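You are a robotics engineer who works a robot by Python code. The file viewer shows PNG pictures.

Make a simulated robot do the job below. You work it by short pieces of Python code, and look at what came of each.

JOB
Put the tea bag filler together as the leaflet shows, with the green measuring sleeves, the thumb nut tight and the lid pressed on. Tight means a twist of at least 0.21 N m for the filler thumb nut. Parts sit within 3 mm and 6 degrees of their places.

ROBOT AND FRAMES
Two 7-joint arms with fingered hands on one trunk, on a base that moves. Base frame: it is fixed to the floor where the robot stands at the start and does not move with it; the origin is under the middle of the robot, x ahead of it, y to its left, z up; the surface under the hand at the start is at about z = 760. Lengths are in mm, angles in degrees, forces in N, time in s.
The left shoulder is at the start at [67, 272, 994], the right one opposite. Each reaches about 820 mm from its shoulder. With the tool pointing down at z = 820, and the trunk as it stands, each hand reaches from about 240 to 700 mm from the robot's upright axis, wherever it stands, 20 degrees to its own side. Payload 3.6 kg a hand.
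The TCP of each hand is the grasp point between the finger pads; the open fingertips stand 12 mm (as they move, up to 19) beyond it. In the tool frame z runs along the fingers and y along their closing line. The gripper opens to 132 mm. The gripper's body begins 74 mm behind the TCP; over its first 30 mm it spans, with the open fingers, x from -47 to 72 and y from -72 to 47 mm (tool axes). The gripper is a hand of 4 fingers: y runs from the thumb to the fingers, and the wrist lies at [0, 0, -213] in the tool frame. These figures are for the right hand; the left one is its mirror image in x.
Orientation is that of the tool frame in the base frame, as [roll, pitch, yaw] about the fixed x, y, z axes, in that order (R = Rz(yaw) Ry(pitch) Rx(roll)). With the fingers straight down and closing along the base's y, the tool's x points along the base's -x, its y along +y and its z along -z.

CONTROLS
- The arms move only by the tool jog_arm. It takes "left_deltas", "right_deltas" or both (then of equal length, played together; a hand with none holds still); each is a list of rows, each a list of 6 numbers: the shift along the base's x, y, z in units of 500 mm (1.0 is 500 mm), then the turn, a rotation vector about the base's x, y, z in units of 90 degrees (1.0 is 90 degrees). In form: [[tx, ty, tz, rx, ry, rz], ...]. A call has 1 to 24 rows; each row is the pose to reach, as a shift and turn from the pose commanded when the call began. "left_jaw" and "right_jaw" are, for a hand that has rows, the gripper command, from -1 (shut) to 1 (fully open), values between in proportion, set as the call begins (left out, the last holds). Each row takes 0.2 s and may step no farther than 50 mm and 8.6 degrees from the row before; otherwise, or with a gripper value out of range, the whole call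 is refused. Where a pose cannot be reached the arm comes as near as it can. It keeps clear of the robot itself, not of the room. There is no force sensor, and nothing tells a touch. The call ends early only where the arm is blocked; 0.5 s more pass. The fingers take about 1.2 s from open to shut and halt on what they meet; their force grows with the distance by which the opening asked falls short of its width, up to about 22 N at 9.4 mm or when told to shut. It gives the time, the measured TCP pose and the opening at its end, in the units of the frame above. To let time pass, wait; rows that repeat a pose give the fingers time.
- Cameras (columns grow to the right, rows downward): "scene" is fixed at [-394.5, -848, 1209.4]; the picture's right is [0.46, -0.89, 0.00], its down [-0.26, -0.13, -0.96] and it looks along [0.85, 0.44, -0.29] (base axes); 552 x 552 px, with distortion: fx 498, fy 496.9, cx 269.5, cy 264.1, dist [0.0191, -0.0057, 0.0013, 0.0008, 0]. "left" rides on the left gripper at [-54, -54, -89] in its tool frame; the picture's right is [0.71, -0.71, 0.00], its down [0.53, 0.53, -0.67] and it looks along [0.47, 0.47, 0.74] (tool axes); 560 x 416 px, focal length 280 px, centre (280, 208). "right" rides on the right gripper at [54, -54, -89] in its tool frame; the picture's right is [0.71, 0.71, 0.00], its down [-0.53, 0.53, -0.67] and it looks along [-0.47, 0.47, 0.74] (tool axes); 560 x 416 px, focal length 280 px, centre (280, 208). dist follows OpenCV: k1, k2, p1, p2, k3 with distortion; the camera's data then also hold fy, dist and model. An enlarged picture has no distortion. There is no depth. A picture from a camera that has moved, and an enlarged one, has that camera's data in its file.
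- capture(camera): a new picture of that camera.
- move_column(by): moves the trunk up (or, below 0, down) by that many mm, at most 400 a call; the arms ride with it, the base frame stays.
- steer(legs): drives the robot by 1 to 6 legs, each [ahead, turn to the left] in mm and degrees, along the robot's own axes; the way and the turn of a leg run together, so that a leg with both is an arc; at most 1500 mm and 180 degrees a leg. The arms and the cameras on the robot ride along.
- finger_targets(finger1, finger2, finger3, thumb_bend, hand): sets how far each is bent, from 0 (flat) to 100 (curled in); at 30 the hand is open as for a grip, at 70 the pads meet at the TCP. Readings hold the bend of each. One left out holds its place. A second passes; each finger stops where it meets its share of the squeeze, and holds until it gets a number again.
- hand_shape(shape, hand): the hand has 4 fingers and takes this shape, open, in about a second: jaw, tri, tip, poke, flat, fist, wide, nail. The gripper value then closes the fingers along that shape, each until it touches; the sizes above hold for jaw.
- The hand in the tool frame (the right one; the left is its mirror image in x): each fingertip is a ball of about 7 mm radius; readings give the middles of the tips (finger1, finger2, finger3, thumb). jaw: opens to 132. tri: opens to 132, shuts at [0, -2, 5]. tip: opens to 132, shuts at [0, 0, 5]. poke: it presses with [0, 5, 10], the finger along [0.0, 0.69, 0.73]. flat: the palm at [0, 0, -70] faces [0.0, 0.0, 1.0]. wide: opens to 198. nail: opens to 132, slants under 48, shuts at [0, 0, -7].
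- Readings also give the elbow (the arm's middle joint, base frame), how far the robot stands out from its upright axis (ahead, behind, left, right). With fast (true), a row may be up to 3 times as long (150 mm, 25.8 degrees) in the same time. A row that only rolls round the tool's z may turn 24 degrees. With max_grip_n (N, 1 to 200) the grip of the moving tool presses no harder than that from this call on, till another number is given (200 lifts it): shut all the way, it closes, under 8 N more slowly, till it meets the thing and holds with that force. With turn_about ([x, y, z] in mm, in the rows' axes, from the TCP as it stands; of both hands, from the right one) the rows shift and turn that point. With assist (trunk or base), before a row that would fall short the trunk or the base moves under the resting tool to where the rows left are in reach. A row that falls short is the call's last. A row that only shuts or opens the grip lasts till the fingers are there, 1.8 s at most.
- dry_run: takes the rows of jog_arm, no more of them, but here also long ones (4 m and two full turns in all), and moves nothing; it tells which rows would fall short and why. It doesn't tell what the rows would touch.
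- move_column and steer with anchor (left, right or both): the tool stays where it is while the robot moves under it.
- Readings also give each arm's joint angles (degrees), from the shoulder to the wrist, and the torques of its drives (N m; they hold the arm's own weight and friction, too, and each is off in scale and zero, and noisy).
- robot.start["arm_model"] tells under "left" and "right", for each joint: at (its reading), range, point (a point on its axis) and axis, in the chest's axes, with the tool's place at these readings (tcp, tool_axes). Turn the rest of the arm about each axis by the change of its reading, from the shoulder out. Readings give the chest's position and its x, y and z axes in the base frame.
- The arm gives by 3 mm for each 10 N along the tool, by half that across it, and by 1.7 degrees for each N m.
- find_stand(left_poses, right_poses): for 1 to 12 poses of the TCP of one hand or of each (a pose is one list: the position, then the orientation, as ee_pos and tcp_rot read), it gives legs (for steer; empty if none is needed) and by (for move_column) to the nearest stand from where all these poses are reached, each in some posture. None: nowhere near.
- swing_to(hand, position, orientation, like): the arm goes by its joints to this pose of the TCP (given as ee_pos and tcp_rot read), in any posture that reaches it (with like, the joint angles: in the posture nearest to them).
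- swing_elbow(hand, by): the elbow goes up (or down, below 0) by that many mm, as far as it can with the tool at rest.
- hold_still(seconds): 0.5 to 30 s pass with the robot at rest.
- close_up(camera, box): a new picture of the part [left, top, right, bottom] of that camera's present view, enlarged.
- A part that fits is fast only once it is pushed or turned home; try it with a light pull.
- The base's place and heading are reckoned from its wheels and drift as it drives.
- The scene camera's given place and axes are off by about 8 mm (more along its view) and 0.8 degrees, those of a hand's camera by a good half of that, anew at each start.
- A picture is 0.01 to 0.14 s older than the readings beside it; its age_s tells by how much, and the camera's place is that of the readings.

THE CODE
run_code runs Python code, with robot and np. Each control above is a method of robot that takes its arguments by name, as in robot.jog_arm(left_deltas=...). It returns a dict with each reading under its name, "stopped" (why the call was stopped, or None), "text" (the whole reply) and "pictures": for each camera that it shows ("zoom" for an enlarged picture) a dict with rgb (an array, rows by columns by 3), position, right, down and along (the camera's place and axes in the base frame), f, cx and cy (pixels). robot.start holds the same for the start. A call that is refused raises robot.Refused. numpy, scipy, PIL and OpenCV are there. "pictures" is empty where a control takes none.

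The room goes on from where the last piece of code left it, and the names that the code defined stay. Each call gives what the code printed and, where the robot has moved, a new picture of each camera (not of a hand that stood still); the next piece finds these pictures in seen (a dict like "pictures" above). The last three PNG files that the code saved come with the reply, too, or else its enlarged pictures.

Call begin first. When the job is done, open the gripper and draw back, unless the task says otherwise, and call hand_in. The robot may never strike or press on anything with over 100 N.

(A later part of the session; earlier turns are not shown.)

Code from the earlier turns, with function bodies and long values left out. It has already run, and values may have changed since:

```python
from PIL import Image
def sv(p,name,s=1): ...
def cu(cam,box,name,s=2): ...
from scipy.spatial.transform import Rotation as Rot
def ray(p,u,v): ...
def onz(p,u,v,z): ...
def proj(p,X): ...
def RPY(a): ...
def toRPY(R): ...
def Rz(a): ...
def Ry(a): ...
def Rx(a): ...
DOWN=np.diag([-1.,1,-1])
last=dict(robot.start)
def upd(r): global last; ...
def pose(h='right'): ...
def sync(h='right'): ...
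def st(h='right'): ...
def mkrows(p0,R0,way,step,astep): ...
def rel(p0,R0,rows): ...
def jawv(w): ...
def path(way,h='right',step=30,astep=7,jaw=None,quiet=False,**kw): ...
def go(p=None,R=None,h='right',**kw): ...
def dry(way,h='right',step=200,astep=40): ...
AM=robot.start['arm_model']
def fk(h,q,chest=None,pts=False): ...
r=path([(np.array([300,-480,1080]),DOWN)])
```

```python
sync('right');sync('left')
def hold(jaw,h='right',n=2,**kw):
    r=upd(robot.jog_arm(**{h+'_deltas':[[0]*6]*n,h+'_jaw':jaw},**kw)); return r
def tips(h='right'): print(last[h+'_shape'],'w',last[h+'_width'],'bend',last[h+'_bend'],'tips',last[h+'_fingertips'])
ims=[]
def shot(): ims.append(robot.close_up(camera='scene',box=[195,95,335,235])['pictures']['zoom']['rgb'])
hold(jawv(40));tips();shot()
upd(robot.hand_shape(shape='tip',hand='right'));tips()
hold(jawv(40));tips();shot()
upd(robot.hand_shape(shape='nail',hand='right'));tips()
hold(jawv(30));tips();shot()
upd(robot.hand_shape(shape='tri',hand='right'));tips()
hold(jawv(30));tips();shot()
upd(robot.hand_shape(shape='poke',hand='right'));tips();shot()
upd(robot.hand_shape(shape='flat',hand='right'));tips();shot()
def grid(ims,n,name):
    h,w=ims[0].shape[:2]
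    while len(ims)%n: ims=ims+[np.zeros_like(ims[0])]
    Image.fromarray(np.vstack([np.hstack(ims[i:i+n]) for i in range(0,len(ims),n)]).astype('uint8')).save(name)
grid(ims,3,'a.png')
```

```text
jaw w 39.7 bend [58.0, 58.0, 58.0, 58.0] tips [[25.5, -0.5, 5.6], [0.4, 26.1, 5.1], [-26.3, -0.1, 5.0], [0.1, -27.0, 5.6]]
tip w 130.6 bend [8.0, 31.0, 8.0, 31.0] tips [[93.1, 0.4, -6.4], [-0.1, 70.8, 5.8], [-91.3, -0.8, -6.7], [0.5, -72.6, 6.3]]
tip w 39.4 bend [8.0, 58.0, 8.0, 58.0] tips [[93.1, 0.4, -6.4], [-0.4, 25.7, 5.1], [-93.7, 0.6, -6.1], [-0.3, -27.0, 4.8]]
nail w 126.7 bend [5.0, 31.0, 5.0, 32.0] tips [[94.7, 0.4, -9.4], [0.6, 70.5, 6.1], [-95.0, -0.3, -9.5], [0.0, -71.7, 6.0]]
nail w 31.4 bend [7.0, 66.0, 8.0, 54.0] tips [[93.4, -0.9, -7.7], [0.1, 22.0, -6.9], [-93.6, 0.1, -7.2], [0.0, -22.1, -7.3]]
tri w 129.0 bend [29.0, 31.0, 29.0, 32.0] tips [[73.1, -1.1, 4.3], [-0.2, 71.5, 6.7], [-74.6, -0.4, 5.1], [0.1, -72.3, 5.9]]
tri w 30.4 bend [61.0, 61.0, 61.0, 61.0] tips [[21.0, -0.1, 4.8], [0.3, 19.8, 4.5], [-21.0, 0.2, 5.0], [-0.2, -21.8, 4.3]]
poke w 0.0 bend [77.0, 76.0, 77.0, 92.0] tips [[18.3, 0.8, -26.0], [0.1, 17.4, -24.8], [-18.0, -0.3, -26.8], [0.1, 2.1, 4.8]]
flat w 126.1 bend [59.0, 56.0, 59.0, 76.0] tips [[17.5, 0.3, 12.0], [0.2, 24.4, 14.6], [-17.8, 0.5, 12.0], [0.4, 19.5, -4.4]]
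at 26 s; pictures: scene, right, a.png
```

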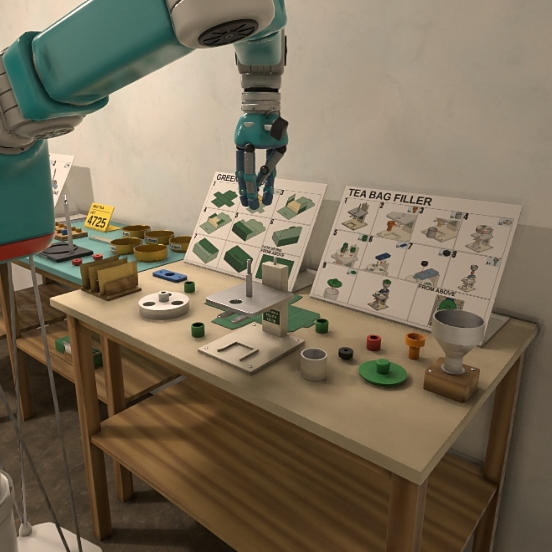

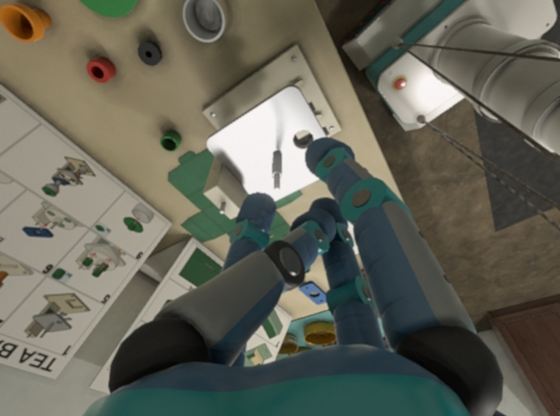

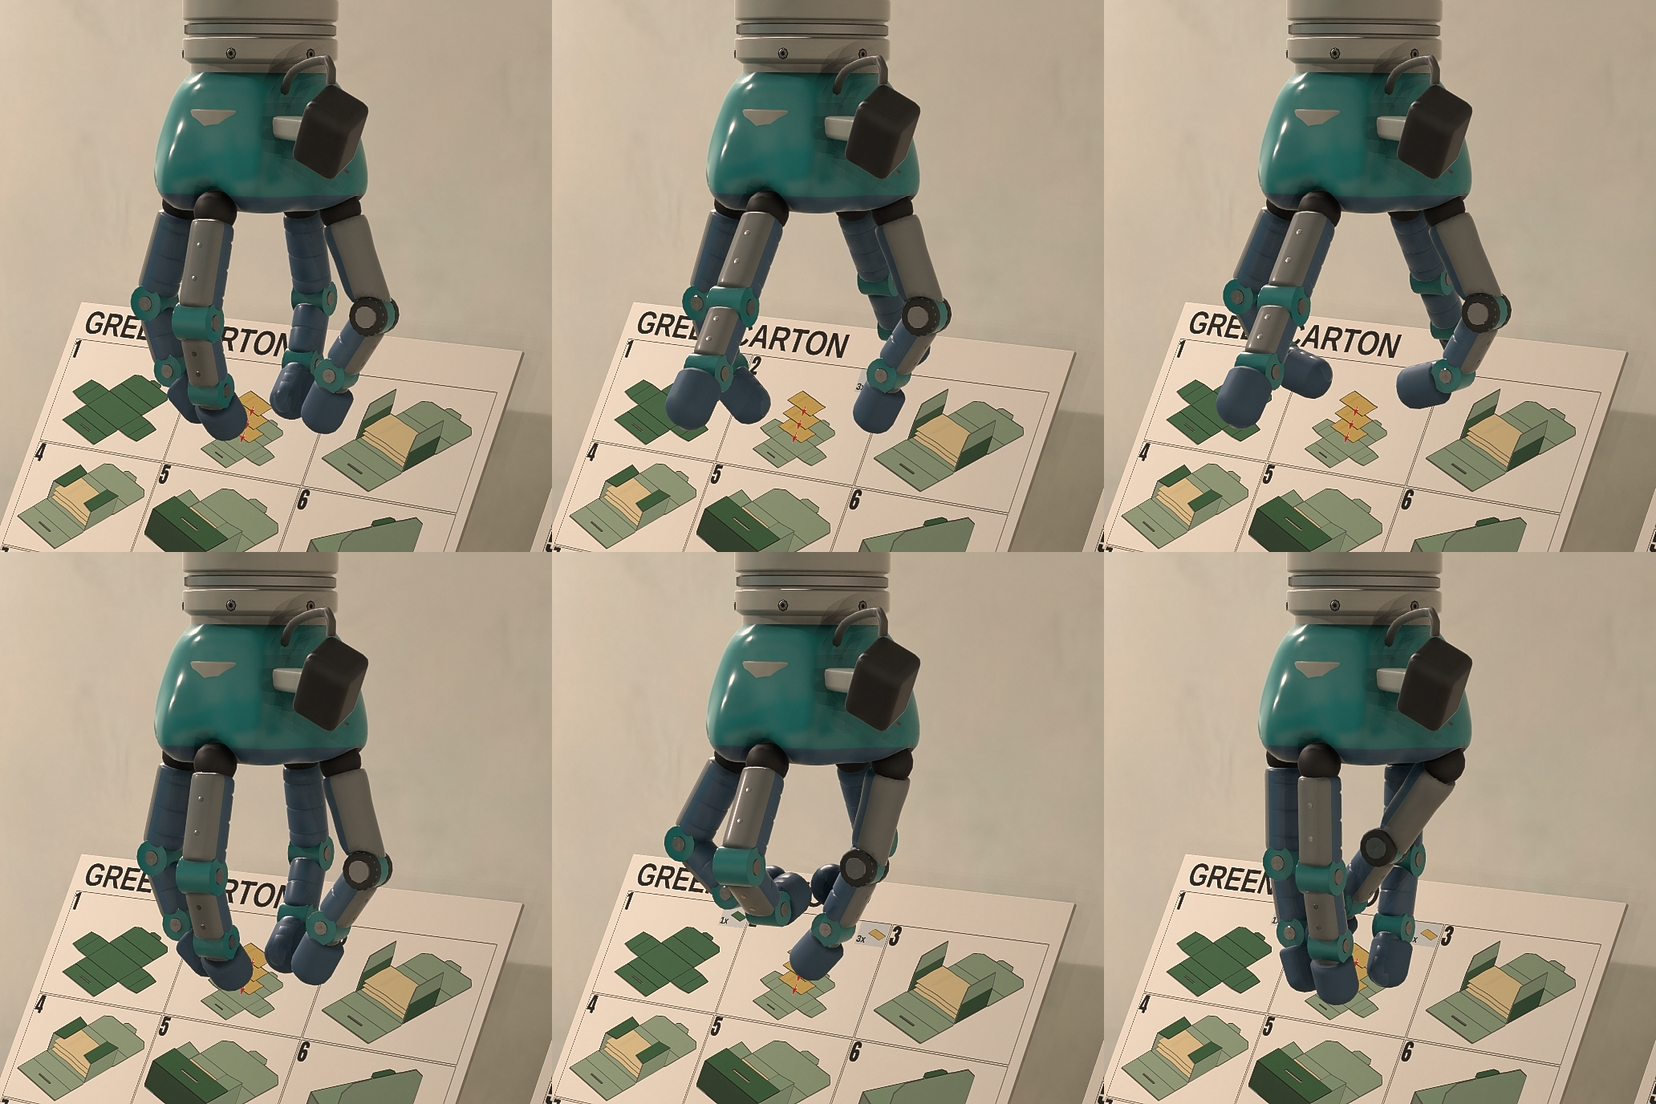

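```python
upd(robot.hand_shape(shape='wide',hand='right'));tips()
VIEWS=[]
def Rcam(p): return np.array([p['right'],p['down'],p['along']]).T
def snap(cam='right',box=None,tag=''):
    r=robot.capture(camera=cam) if box is None else robot.close_up(camera=cam,box=[float(b) for b in box])
    p=dict(r['pictures'][cam if box is None else 'zoom']); p['cam']=cam; p['tag']=tag; p['box']=box
    if cam!='scene': p['tcp']=pose(cam)
    p['base']=tuple(last['robot x, y, heading']); p['t']=last['t']
    VIEWS.append(p); p['id']=len(VIEWS)-1
    return p
p=snap()
print(p['right'],p['down'],p['along'],p['position'])
np.set_printoptions(precision=4)
tp,tR=pose(); print(tR.T@(p['position']-tp), tR.T@Rcam(p))
np.set_printoptions(precision=2)
CAMP=np.array([54,-54,-89.]); CAMR=tR.T@Rcam(p)
def viewpose(target,dist,R,v=150):
    d=CAMR@np.array([0,(v-208)/280,1]); d/=np.linalg.norm(d)
    return np.array(target,float)-R@(CAMP+d*dist),R
F0=np.array([390,-400,860.])
for yaw in (-45,0,45,90,135,180,225,270):
    print(yaw,viewpose(F0,260,Rz(yaw)@DOWN,v=110)[0])
r=dry([viewpose(F0,260,Rz(yaw)@DOWN,v=110) for yaw in (-40,0,45,90,135,180,225,265)],astep=50)
```

```text
wide w 190.7 bend [0.0, 0.0, 0.0, 2.0] tips [[100.8, -0.5, -15.3], [0.6, 100.1, -13.2], [-100.3, 0.0, -13.4], [-0.4, -100.1, -14.5]]
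[-0.71  0.71  0.01] [0.53 0.52 0.67] [ 0.47  0.48 -0.75] [ 244.6 -530.3 1171.5]
[ 53.7525 -54.114  -90.0266] [[ 0.7091 -0.5238 -0.4718]
 [ 0.705   0.5286  0.4728]
 [ 0.0018 -0.668   0.7442]]
-45 [ 366.36 -399.88 1011.  ]
0 [ 373.2  -416.64 1011.  ]
45 [ 389.88 -423.64 1011.  ]
90 [ 406.64 -416.8  1011.  ]
135 [ 413.64 -400.12 1011.  ]
180 [ 406.8  -383.36 1011.  ]
225 [ 390.12 -376.36 1011.  ]
270 [ 373.36 -383.2  1011.  ]
right hand would fall short: row 6, 7, 8 (row 6: joint 2, 7 at its end (1 is at the shoulder); short by 9.0 mm and 121.0 degrees; another posture of the arm reaches the last pose; with assist the robot looks for a place from which the rows are in reach)
right fingertips at the last pose, as now bent (base frame): [[383.0, -280.0, 1028.0], [476.0, -391.0, 1026.0], [366.0, -484.0, 1027.0], [273.0, -374.0, 1028.0]]
at 27 s; pictures: scene, right
```

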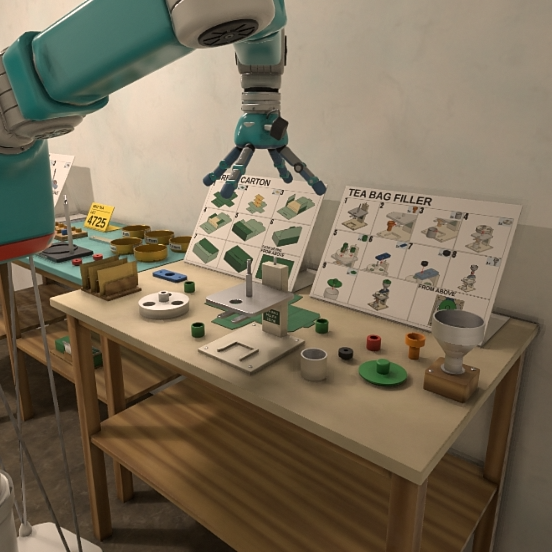

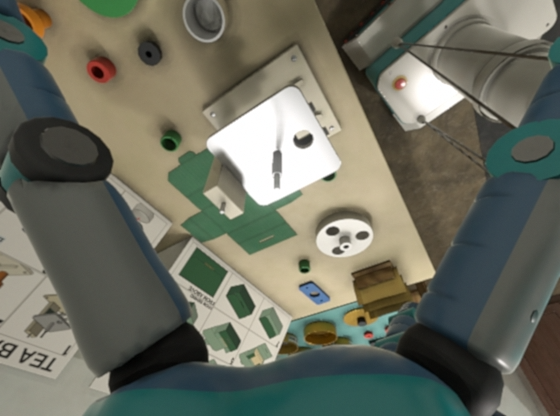

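```python
def zoomat(X,cam='right',mag=3,tag=''):
    p=snap(cam,tag=tag+'_full'); u,v=proj(p,X)[0]; H,W=p['rgb'].shape[:2]
    w,h=W/mag/2,H/mag/2; u=np.clip(u,w,W-w); v=np.clip(v,h,H-h)
    return p,snap(cam,[u-w,v-h,u+w,v+h],tag)
ims=[]
for yaw in (-40,0,45,90,135):
    P,R=viewpose(F0,270,Rz(yaw)@DOWN,v=110)
    go(P,R); 
    p,z=zoomat(F0-[0,0,20],mag=2,tag='fr%d'%yaw); ims+=[p['rgb'],z['rgb']]
    print(p['id'],z['id'],z['f'],z['cx'],z['cy'])
grid(ims,4,'a.png'); print(last['text'])
```

```text
right t 29.1 pos [362.5, -402.3, 1021.4] rot [-179.9, 0.1, 140.2] w 196.5 q [95.4, 99.3, -100.9, 127.1, -81.7, 71.9, 172.9] stop None
1 2 559.1 280.6 416.0
right t 30.8 pos [370.4, -420.5, 1021.8] rot [-179.9, 0.1, -179.6] w 196.4 q [92.1, 100.2, -98.0, 123.9, -81.0, 72.5, 128.5] stop None
3 4 559.1 278.6 416.0
right t 32.6 pos [392.0, -428.5, 1021.9] rot [-179.6, 0.3, -134.7] w 196.4 q [89.9, 97.9, -96.3, 119.2, -80.7, 72.2, 81.2] stop None
5 6 559.1 276.6 416.0
right t 35.0 pos [410.0, -420.5, 1020.6] rot [-180.0, 0.2, -89.8] w 196.4 q [90.3, 94.1, -95.9, 115.4, -79.5, 72.9, 36.2] stop None
7 8 559.1 280.2 416.0
right t 36.8 pos [416.9, -401.5, 1020.6] rot [-179.9, 0.3, -44.6] w 196.3 q [87.8, 91.1, -91.7, 115.2, -79.8, 74.1, -6.0] stop None
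9 10 559.1 278.0 416.0
t: 36.8
left_ee_pos: [327.9, 333.9, 1100.6]
left_tcp_rot: [-179.6, 0.7, 179.9]
left_width: 132.1
left_shape: jaw
left_bend: [30.0, 30.0, 30.0, 30.0]
left_fingertips: [[-72.9, 0.4, 4.8], [0.7, 73.4, 5.1], [73.2, -0.4, 4.8], [-0.1, -72.9, 4.7]]
left_joint angles: [132.1, 96.8, -122.3, 136.2, -70.1, 75.6, -36.0]
left_joint torques: [6.4, -3.31, 4.32, -1.71, 0.04, 0.0, -0.01]
left_elbow: [109.8, 547.0, 1374.5]
right_ee_pos: [416.9, -401.5, 1020.6]
right_tcp_rot: [-179.9, 0.3, -44.6]
right_width: 196.3
right_shape: wide
right_bend: [0.0, 0.0, 0.0, 5.0]
right_fingertips: [[103.8, 0.8, -18.2], [0.0, 103.3, -15.6], [-104.7, -0.4, -17.3], [-0.4, -103.5, -17.1]]
right_joint angles: [87.8, 91.1, -91.7, 115.2, -79.8, 74.1, -6.0]
right_joint torques: [8.39, 3.26, 5.28, -1.1, 0.0, -0.04, 0.04]
right_elbow: [159.3, -555.8, 1309.1]
right joints allow a turn about the tool's z of: [180.0, -160.0]
trunk travel left (down, up): [-490.0, 186.0]
robot x, y, heading: [-1.2, 3.1, 0.0]
stands out: [524.0, 258.0, 624.0, 634.0]
chest position: [27.4, -0.5, 1213.9]
chest axes: [[0.9995, 0.0001, -0.0325], [-0.0001, 1.0, 0.0008], [0.0325, -0.0008, 0.9995]]
at 37 s; pictures: scene, right
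```

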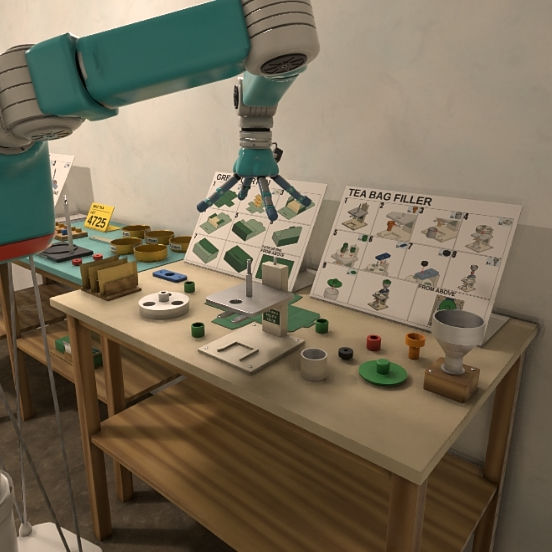

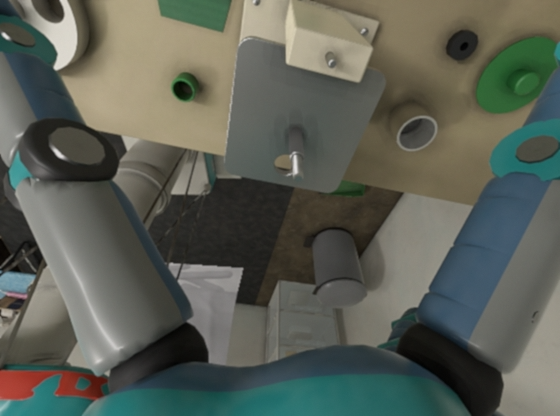

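View /workdir/runs/start0/a.png

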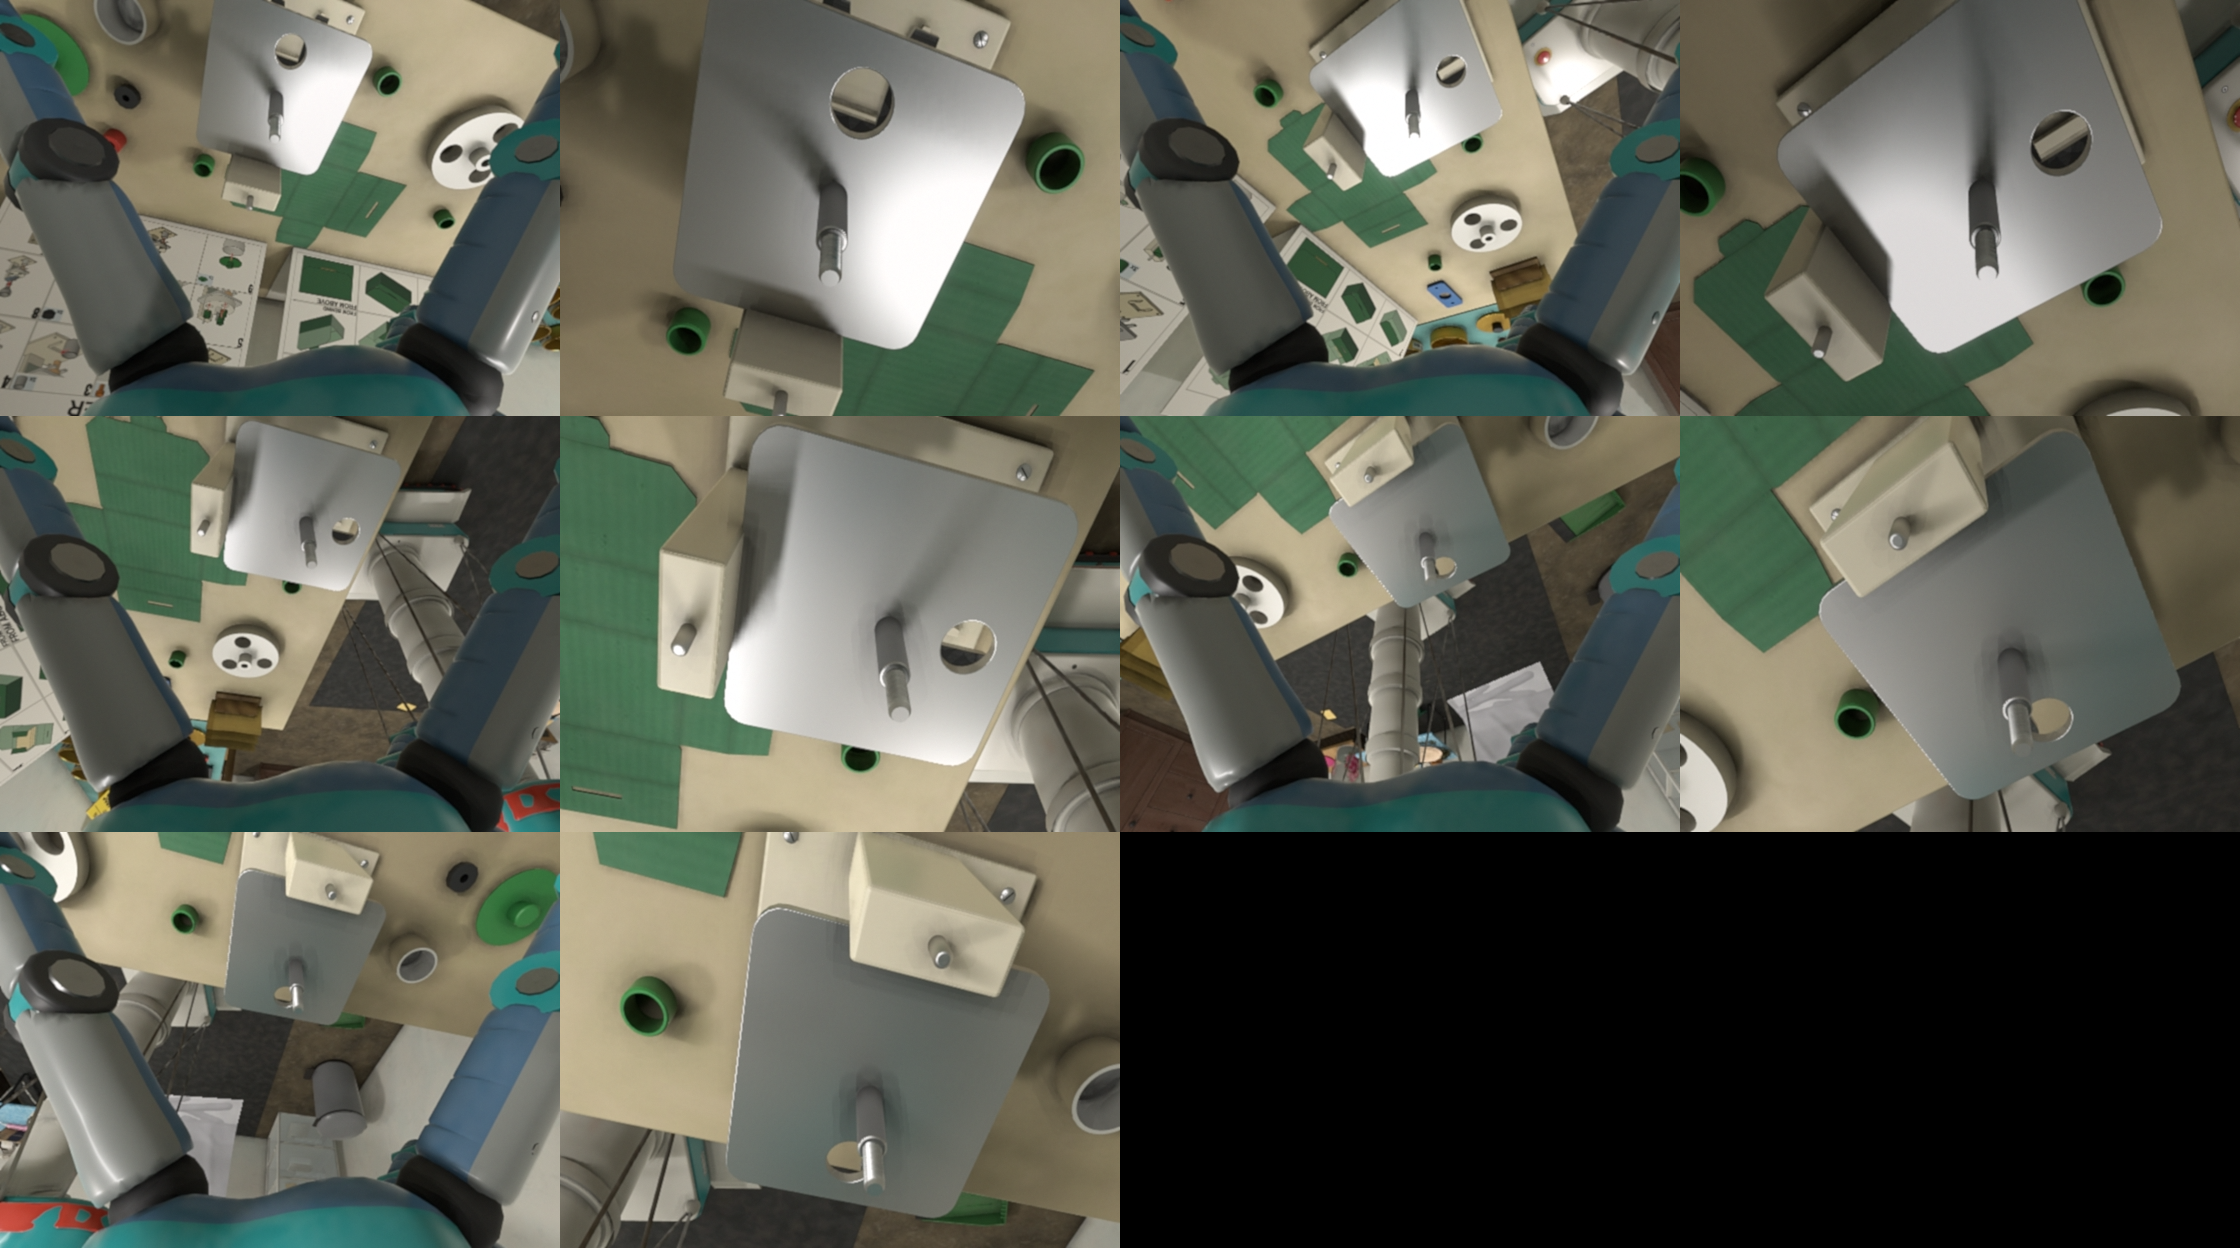

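```python
ims=[]
C1=np.array([430,-640,790.])
for yaw in (135,70,0,-35):
    P,R=viewpose(C1,330,Rz(yaw)@DOWN,v=130); print(P)
    r=go(P,R); 
    p,z=zoomat(C1,mag=1.6,tag='rt%d'%yaw); ims+=[z['rgb']]
    print(p['id'],z['id'])
grid(ims,2,'a.png')
```

```text
[ 500.08 -640.07  996.72]
right t 39.5 pos [500.2, -642.5, 998.2] rot [-179.6, 0.6, -44.7] w 196.2 q [75.6, 79.2, -89.9, 50.4, -68.9, 78.6, -61.0] stop None
11 12
[ 459.55 -703.55  996.72]
right t 42.1 pos [460.4, -704.8, 997.6] rot [180.0, 0.5, -109.8] w 196.2 q [72.3, 81.9, -91.3, 42.2, -64.8, 78.8, -7.8] stop None
13 14
[ 380.39 -689.5   996.72]
right t 44.6 pos [381.6, -691.0, 997.2] rot [-179.9, 0.1, -179.9] w 196.2 q [81.1, 101.0, -104.8, 72.9, -65.5, 69.8, 71.4] stop None
15 16
[ 360.97 -652.1   996.72]
right t 46.7 pos [360.6, -654.6, 998.2] rot [-179.9, 0.2, 145.3] w 196.2 q [83.0, 107.2, -104.4, 87.1, -70.6, 68.5, 115.2] stop None
17 18
at 47 s; pictures: scene, right, a.png
```

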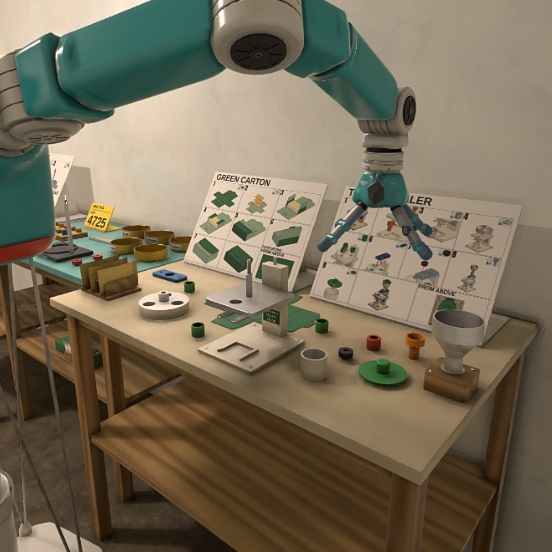

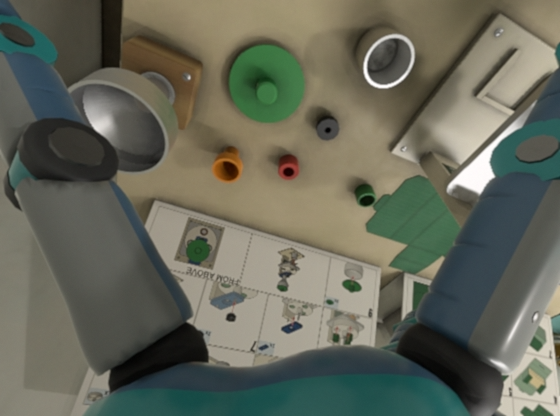

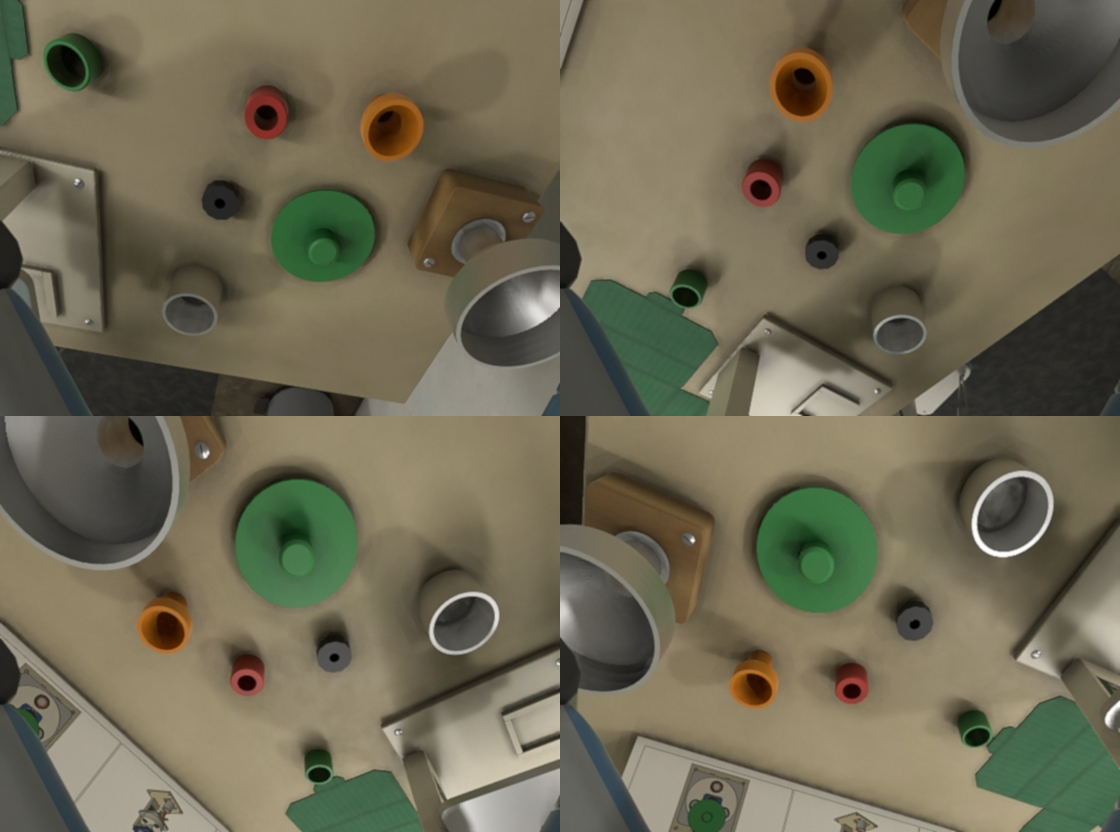

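```python
z=snap('right',[160,205,254,275]); 
Image.fromarray(z['rgb'][::-1,::-1].astype('uint8')).resize((1120,832),Image.LANCZOS).save('a.png')
Rf=Rz(-35)@DOWN
r=dry([(np.array([250,-500,1000]),Rf),(np.array([170,-400,900]),Rf)])
```

```text
right hand would fall short: row 2 (row 2: joint 4, 7 at its end (1 is at the shoulder); short by 32.0 mm and 0.0 degrees; the last pose is in reach with the trunk moved by 50.0 mm; with assist the robot looks for a place from which the rows are in reach)
right fingertips at the last pose, as now bent (base frame): [[84.0, -342.0, 918.0], [229.0, -315.0, 919.0], [255.0, -460.0, 918.0], [111.0, -486.0, 918.0]]
at 47 s; pictures: scene, a.png
```

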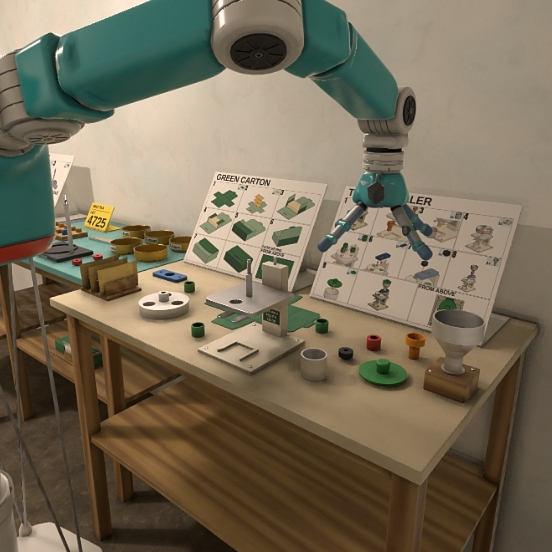

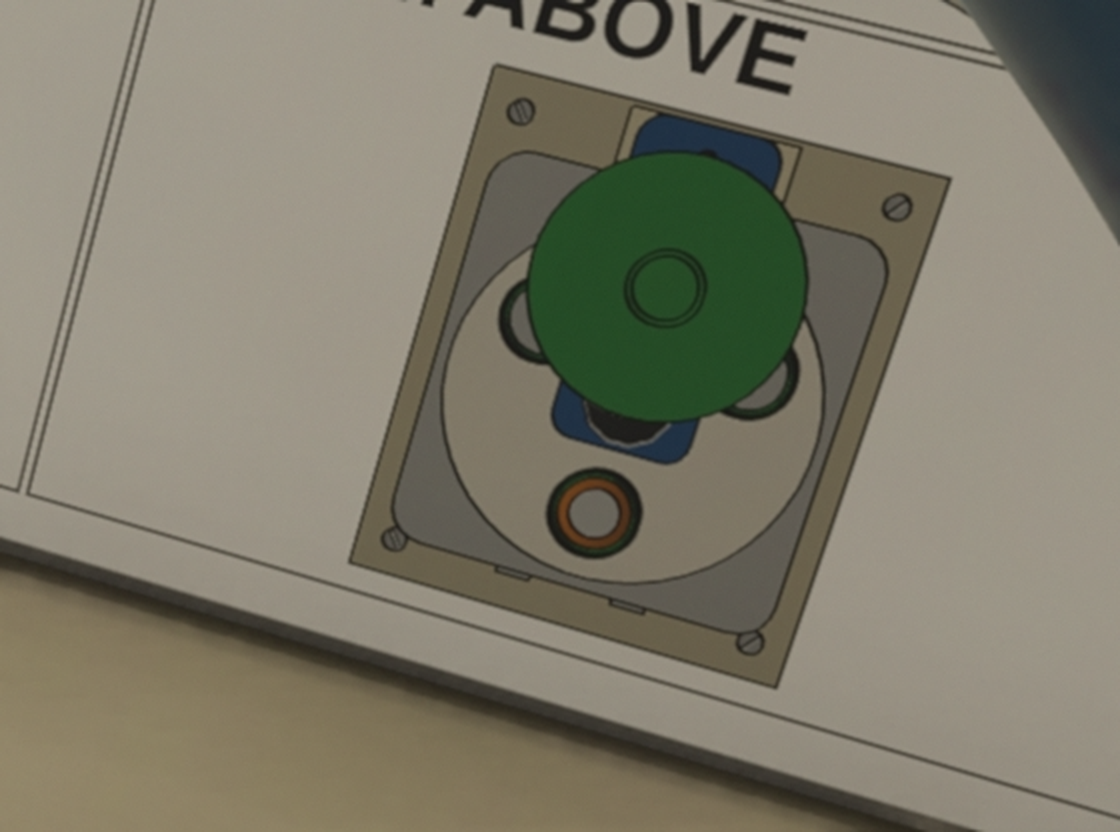

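```python
ims=[]
T=np.array([350,-392,830.])
r=path([(np.array([230,-560,1000]),Rz(-10)@DOWN),(np.array([205,-540,880]),Rz(0)@DOWN)])
p,z=zoomat(T,mag=2.5,tag='low1'); ims+=[z['rgb']]; print(z['id'])
r=dry([(np.array([190,-470,860]),Rz(-20)@DOWN)])
grid(ims,1,'a.png')
```

```text
right t 49.9 pos [205.6, -540.4, 882.3] rot [-180.0, 0.2, -180.0] w 196.2 q [71.4, 119.6, -120.9, 126.5, -100.8, 39.9, 110.3] stop None
21
every row is in reach
right fingertips at the last pose, as now bent (base frame): [[92.0, -436.0, 878.0], [225.0, -373.0, 879.0], [288.0, -506.0, 878.0], [155.0, -569.0, 878.0]]
at 50 s; pictures: scene, right, a.png
```

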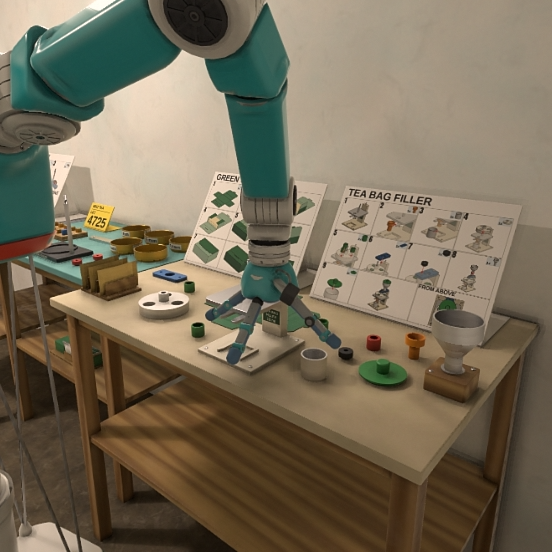

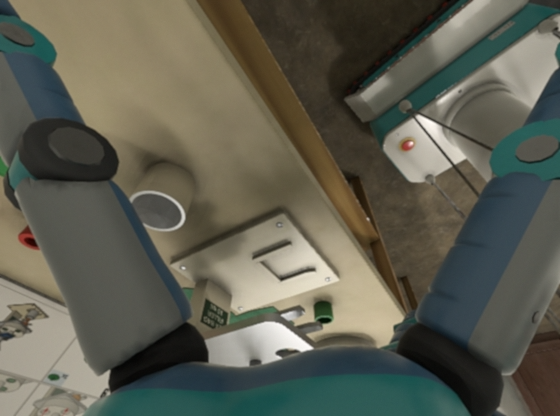

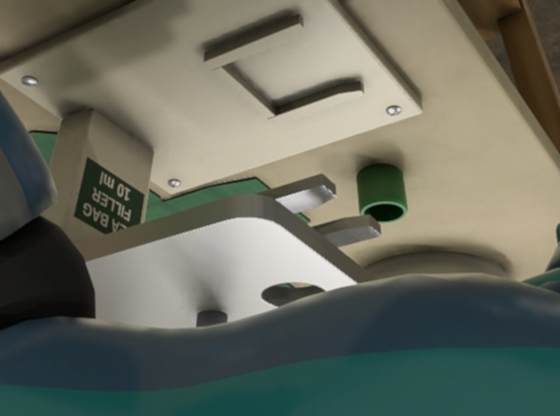

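```python
def Rtilt(yaw,t,roll): return Rz(yaw)@Ry(-t)@Rz(roll)@DOWN
ims=[]
way=[(np.array([205,-480,840]),Rtilt(30,38,-45))]
r=dry(way)
if 'every row' in r['text']:
    path(way); p,z=zoomat(T,mag=2.5,tag='low2'); ims+=[z['rgb'][::-1,::-1]]; print(z['id'])
way=[(np.array([200,-420,830]),Rtilt(12,45,-45))]
r=dry(way)
if 'every row' in r['text']:
    path(way); p,z=zoomat(T,mag=2.5,tag='low3'); ims+=[z['rgb'][::-1,::-1]]; print(z['id'])
grid(ims,2,'a.png')
```

```text
right hand would fall short: row 2 (row 2: joint 3 at its end (1 is at the shoulder); short by 22.0 mm and 13.0 degrees; another posture of the arm reaches the last pose; with assist the robot looks for a place from which the rows are in reach)
right fingertips at the last pose, as now bent (base frame): [[109.0, -452.0, 809.0], [209.0, -394.0, 900.0], [283.0, -521.0, 900.0], [183.0, -579.0, 810.0]]
right hand would fall short: row 2 (row 2: joint 3, 7 at its end (1 is at the shoulder); short by 66.0 mm and 28.0 degrees; another posture of the arm reaches the last pose; with assist the robot looks for a place from which the rows are in reach)
right fingertips at the last pose, as now bent (base frame): [[122.0, -363.0, 791.0], [223.0, -341.0, 895.0], [254.0, -484.0, 896.0], [153.0, -506.0, 791.0]]
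Traceback (most recent call last):
  File "code15", line 11, in <module>
    grid(ims,2,'a.png')
    ~~~~^^^^^^^^^^^^^^^
  File "code9", line 17, in grid
    h,w=ims[0].shape[:2]
        ~~~^^^
IndexError: list index out of range
at 50 s; pictures: scene
```

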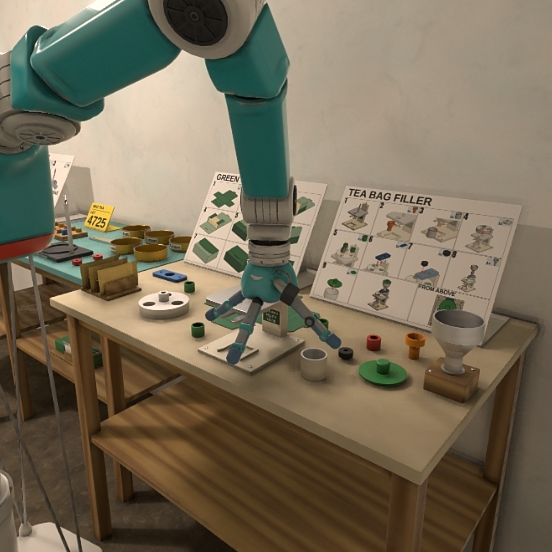

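```python
from scipy.optimize import least_squares
OBS={2:dict(post=(268,277),hole=(302,102),sFL=(421,39),g2=(497,170),g1=(124,337)),
4:dict(post=(307,271),hole=(381,143),pin=(140,352),sBR=(124,109),cBR=(86,299),cBL=(166,381),g2=(423,289)),
6:dict(post=(340,298),hole=(408,230),pin=(119,233),sFR=(464,55),cBR=(100,134),cFR=(167,143),cBL=(99,272),cFL=(154,281)),
8:dict(post=(342,330),pin=(217,125),cBL=(142,127),cFL=(180,179),cFR=(308,92),cBR=(277,30),g2=(176,305),sBL=(155,98)),
10:dict(post=(315,355),pin=(382,127),cFL=(291,124),cFR=(439,163),cBR=(463,97),sBR=(447,62),sBL=(230,3),g2=(87,180)),
12:dict(nut=(219.5,203),red=(265.5,116),spout=(392,131),knob=(322,251),cup=(190,314),g1=(68,63),sBR=(79,183),sFR=(88,322)),
14:dict(nut=(262,255),red=(202,189),spout=(242,91),knob=(349,194),cup=(340,333.5),g1=(126,295),sBR=(207,329),sFR=(318,391)),
16:dict(nut=(334,241.5),red=(247,266),spout=(164,212),knob=(297,142),cup=(464,207),g1=(319,358),sBR=(398,316),sFR=(558,247)),
18:dict(nut=(355,208),red=(292,273),spout=(194,270),knob=(258,149),cup=(452.5,98),g1=(416,319),sBR=(476,238)),
21:dict(sBR=(29,81),sBL=(174,183),sFL=(393.5,110.5),g2=(384,211))}
CAL={'right':np.zeros(7),'left':np.zeros(7),'scene':np.zeros(7)}
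def camof(p,cal=None,dv=None):
    c=CAL[p['cam']] if cal is None else cal
    R0=Rcam(p); U,_,Vt=np.linalg.svd(R0); R0=U@Vt
    R=R0@Rot.from_rotvec(np.radians(c[3:6])).as_matrix(); o=np.array(p['position'])+R0@c[:3]
    if dv is not None: o=o+dv[:3]; R=Rot.from_rotvec(np.radians(dv[3:6])).as_matrix()@R
    return o,R,p['f']*(1+c[6]/100)
def pj(p,X,cal=None,dv=None):
    o,R,f=camof(p,cal,dv); Y=(np.atleast_2d(X)-o)@R
    return np.c_[p['cx']+f*Y[:,0]/Y[:,2],p['cy']+f*Y[:,1]/Y[:,2]]
def rayc(p,u,v):
    o,R,f=camof(p); d=R@np.array([(u-p['cx'])/f,(v-p['cy'])/f,1]); return o,d/np.linalg.norm(d)
def atz(p,u,v,z):
    o,d=rayc(p,u,v); return o+d*(z-o[2])/d[2]
def tri(obs):
    A=np.zeros((3,3));b=np.zeros(3)
    for p,(u,v) in obs:
        o,d=rayc(p,u,v); M=np.eye(3)-np.outer(d,d); A+=M;b+=M@o
    return np.linalg.solve(A,b)
names=sorted({k for o in OBS.values() for k in o})
X0=np.array([tri([(VIEWS[i],o[n]) for i,o in OBS.items() if n in o]) for n in names])
ids=list(OBS)
def res(x,pr=True):
    cal=x[:7];X=x[7:7+3*len(names)].reshape(-1,3);DV=x[7+3*len(names):].reshape(-1,6);r=[]
    for j,i in enumerate(ids):
        o=OBS[i]; r+=list((pj(VIEWS[i],X[[names.index(n) for n in o]],cal,DV[j])-np.array(list(o.values()))).ravel()/1.0)
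    if pr: r+=list(cal/[4,4,4,.5,.5,.5,.3])+list((DV/[.3,.3,.3,.08,.08,.08]).ravel())
    return np.array(r)
x0=np.r_[np.zeros(7),X0.ravel(),np.zeros(6*len(ids))]
print('before',np.sqrt(np.mean(res(x0,False)**2)))
s=least_squares(res,x0,loss='soft_l1'); print('after',np.sqrt(np.mean(res(s.x,False)**2)))
C=np.linalg.inv(s.jac.T@s.jac); print(s.x[:7],np.sqrt(np.diag(C))[:7])
PT=dict(zip(names,s.x[7:7+3*len(names)].reshape(-1,3)))
for n in names: print(n,PT[n])
print(s.x[7+3*len(names):].reshape(-1,6)); CAL['right']=s.x[:7].copy()
```

```text
before 5.529890529366806
after 0.9977847907038728
[-3.88 -1.76 -1.28  0.18 -0.05 -0.34  0.04] [0.5  3.13 3.38 0.21 0.12 0.12 0.29]
cBL [ 463.58 -403.92  913.86]
cBR [ 453.22 -452.19  913.7 ]
cFL [ 444.21 -398.77  910.7 ]
cFR [ 432.75 -449.07  910.58]
cup [ 337.87 -559.46  797.44]
g1 [ 517.11 -504.44  777.81]
g2 [ 379.24 -283.14  779.8 ]
hole [ 337.23 -401.2   865.91]
knob [ 393.15 -667.65  783.29]
nut [ 426.37 -588.92  773.43]
pin [ 448.53 -425.72  928.63]
post [ 373.64 -409.64  939.92]
red [ 489.2  -624.2   779.09]
sBL [ 463.35 -369.09  764.63]
sBR [ 437.3  -482.95  764.71]
sFL [ 324.88 -339.06  765.12]
sFR [ 300.5  -453.37  767.  ]
spout [ 487.6  -701.91  799.41]
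[[ 0.22 -0.02  0.06 -0.03 -0.19  0.02]
 [-0.06  0.08  0.06  0.01  0.01  0.02]
 [-0.04 -0.09 -0.34 -0.05 -0.01  0.  ]
 [ 0.14  0.    0.05  0.01  0.    0.02]
 [-0.13 -0.06  0.12 -0.03  0.03 -0.04]
 [ 0.15  0.22 -0.04  0.14 -0.12 -0.02]
 [-0.15 -0.05  0.02 -0.01  0.1  -0.  ]
 [ 0.04  0.12  0.02  0.04 -0.    0.01]
 [-0.06 -0.17  0.01 -0.07  0.01 -0.01]
 [-0.06 -0.   -0.06  0.    0.05 -0.01]]
at 50 s; pictures: none, as the robot has not moved
```

```python
r=path([(np.array([230,-540,1000]),DOWN),(np.array([300,-480,1100]),DOWN)])
z1=snap('scene',[192,250,312,380],'scframe'); z2=snap('scene',[295,312,395,412],'scparts1'); z3=snap('scene',[395,300,500,405],'scparts2'); z4=snap('scene',[125,255,217,347],'scparts3')
print([z['id'] for z in (z1,z2,z3,z4)])
sv(z1,'a.png',2); sv(z2,'b.png',2); sv(z3,'c.png',2)
```

```text
right t 52.5 pos [300.2, -481.5, 1101.0] rot [-179.9, 0.2, -180.0] w 196.2 q [90.7, 120.7, -85.2, 127.2, -72.1, 85.6, 114.1] stop None
[22, 23, 24, 25]
at 53 s; pictures: scene, right, a.png, b.png, c.png
```

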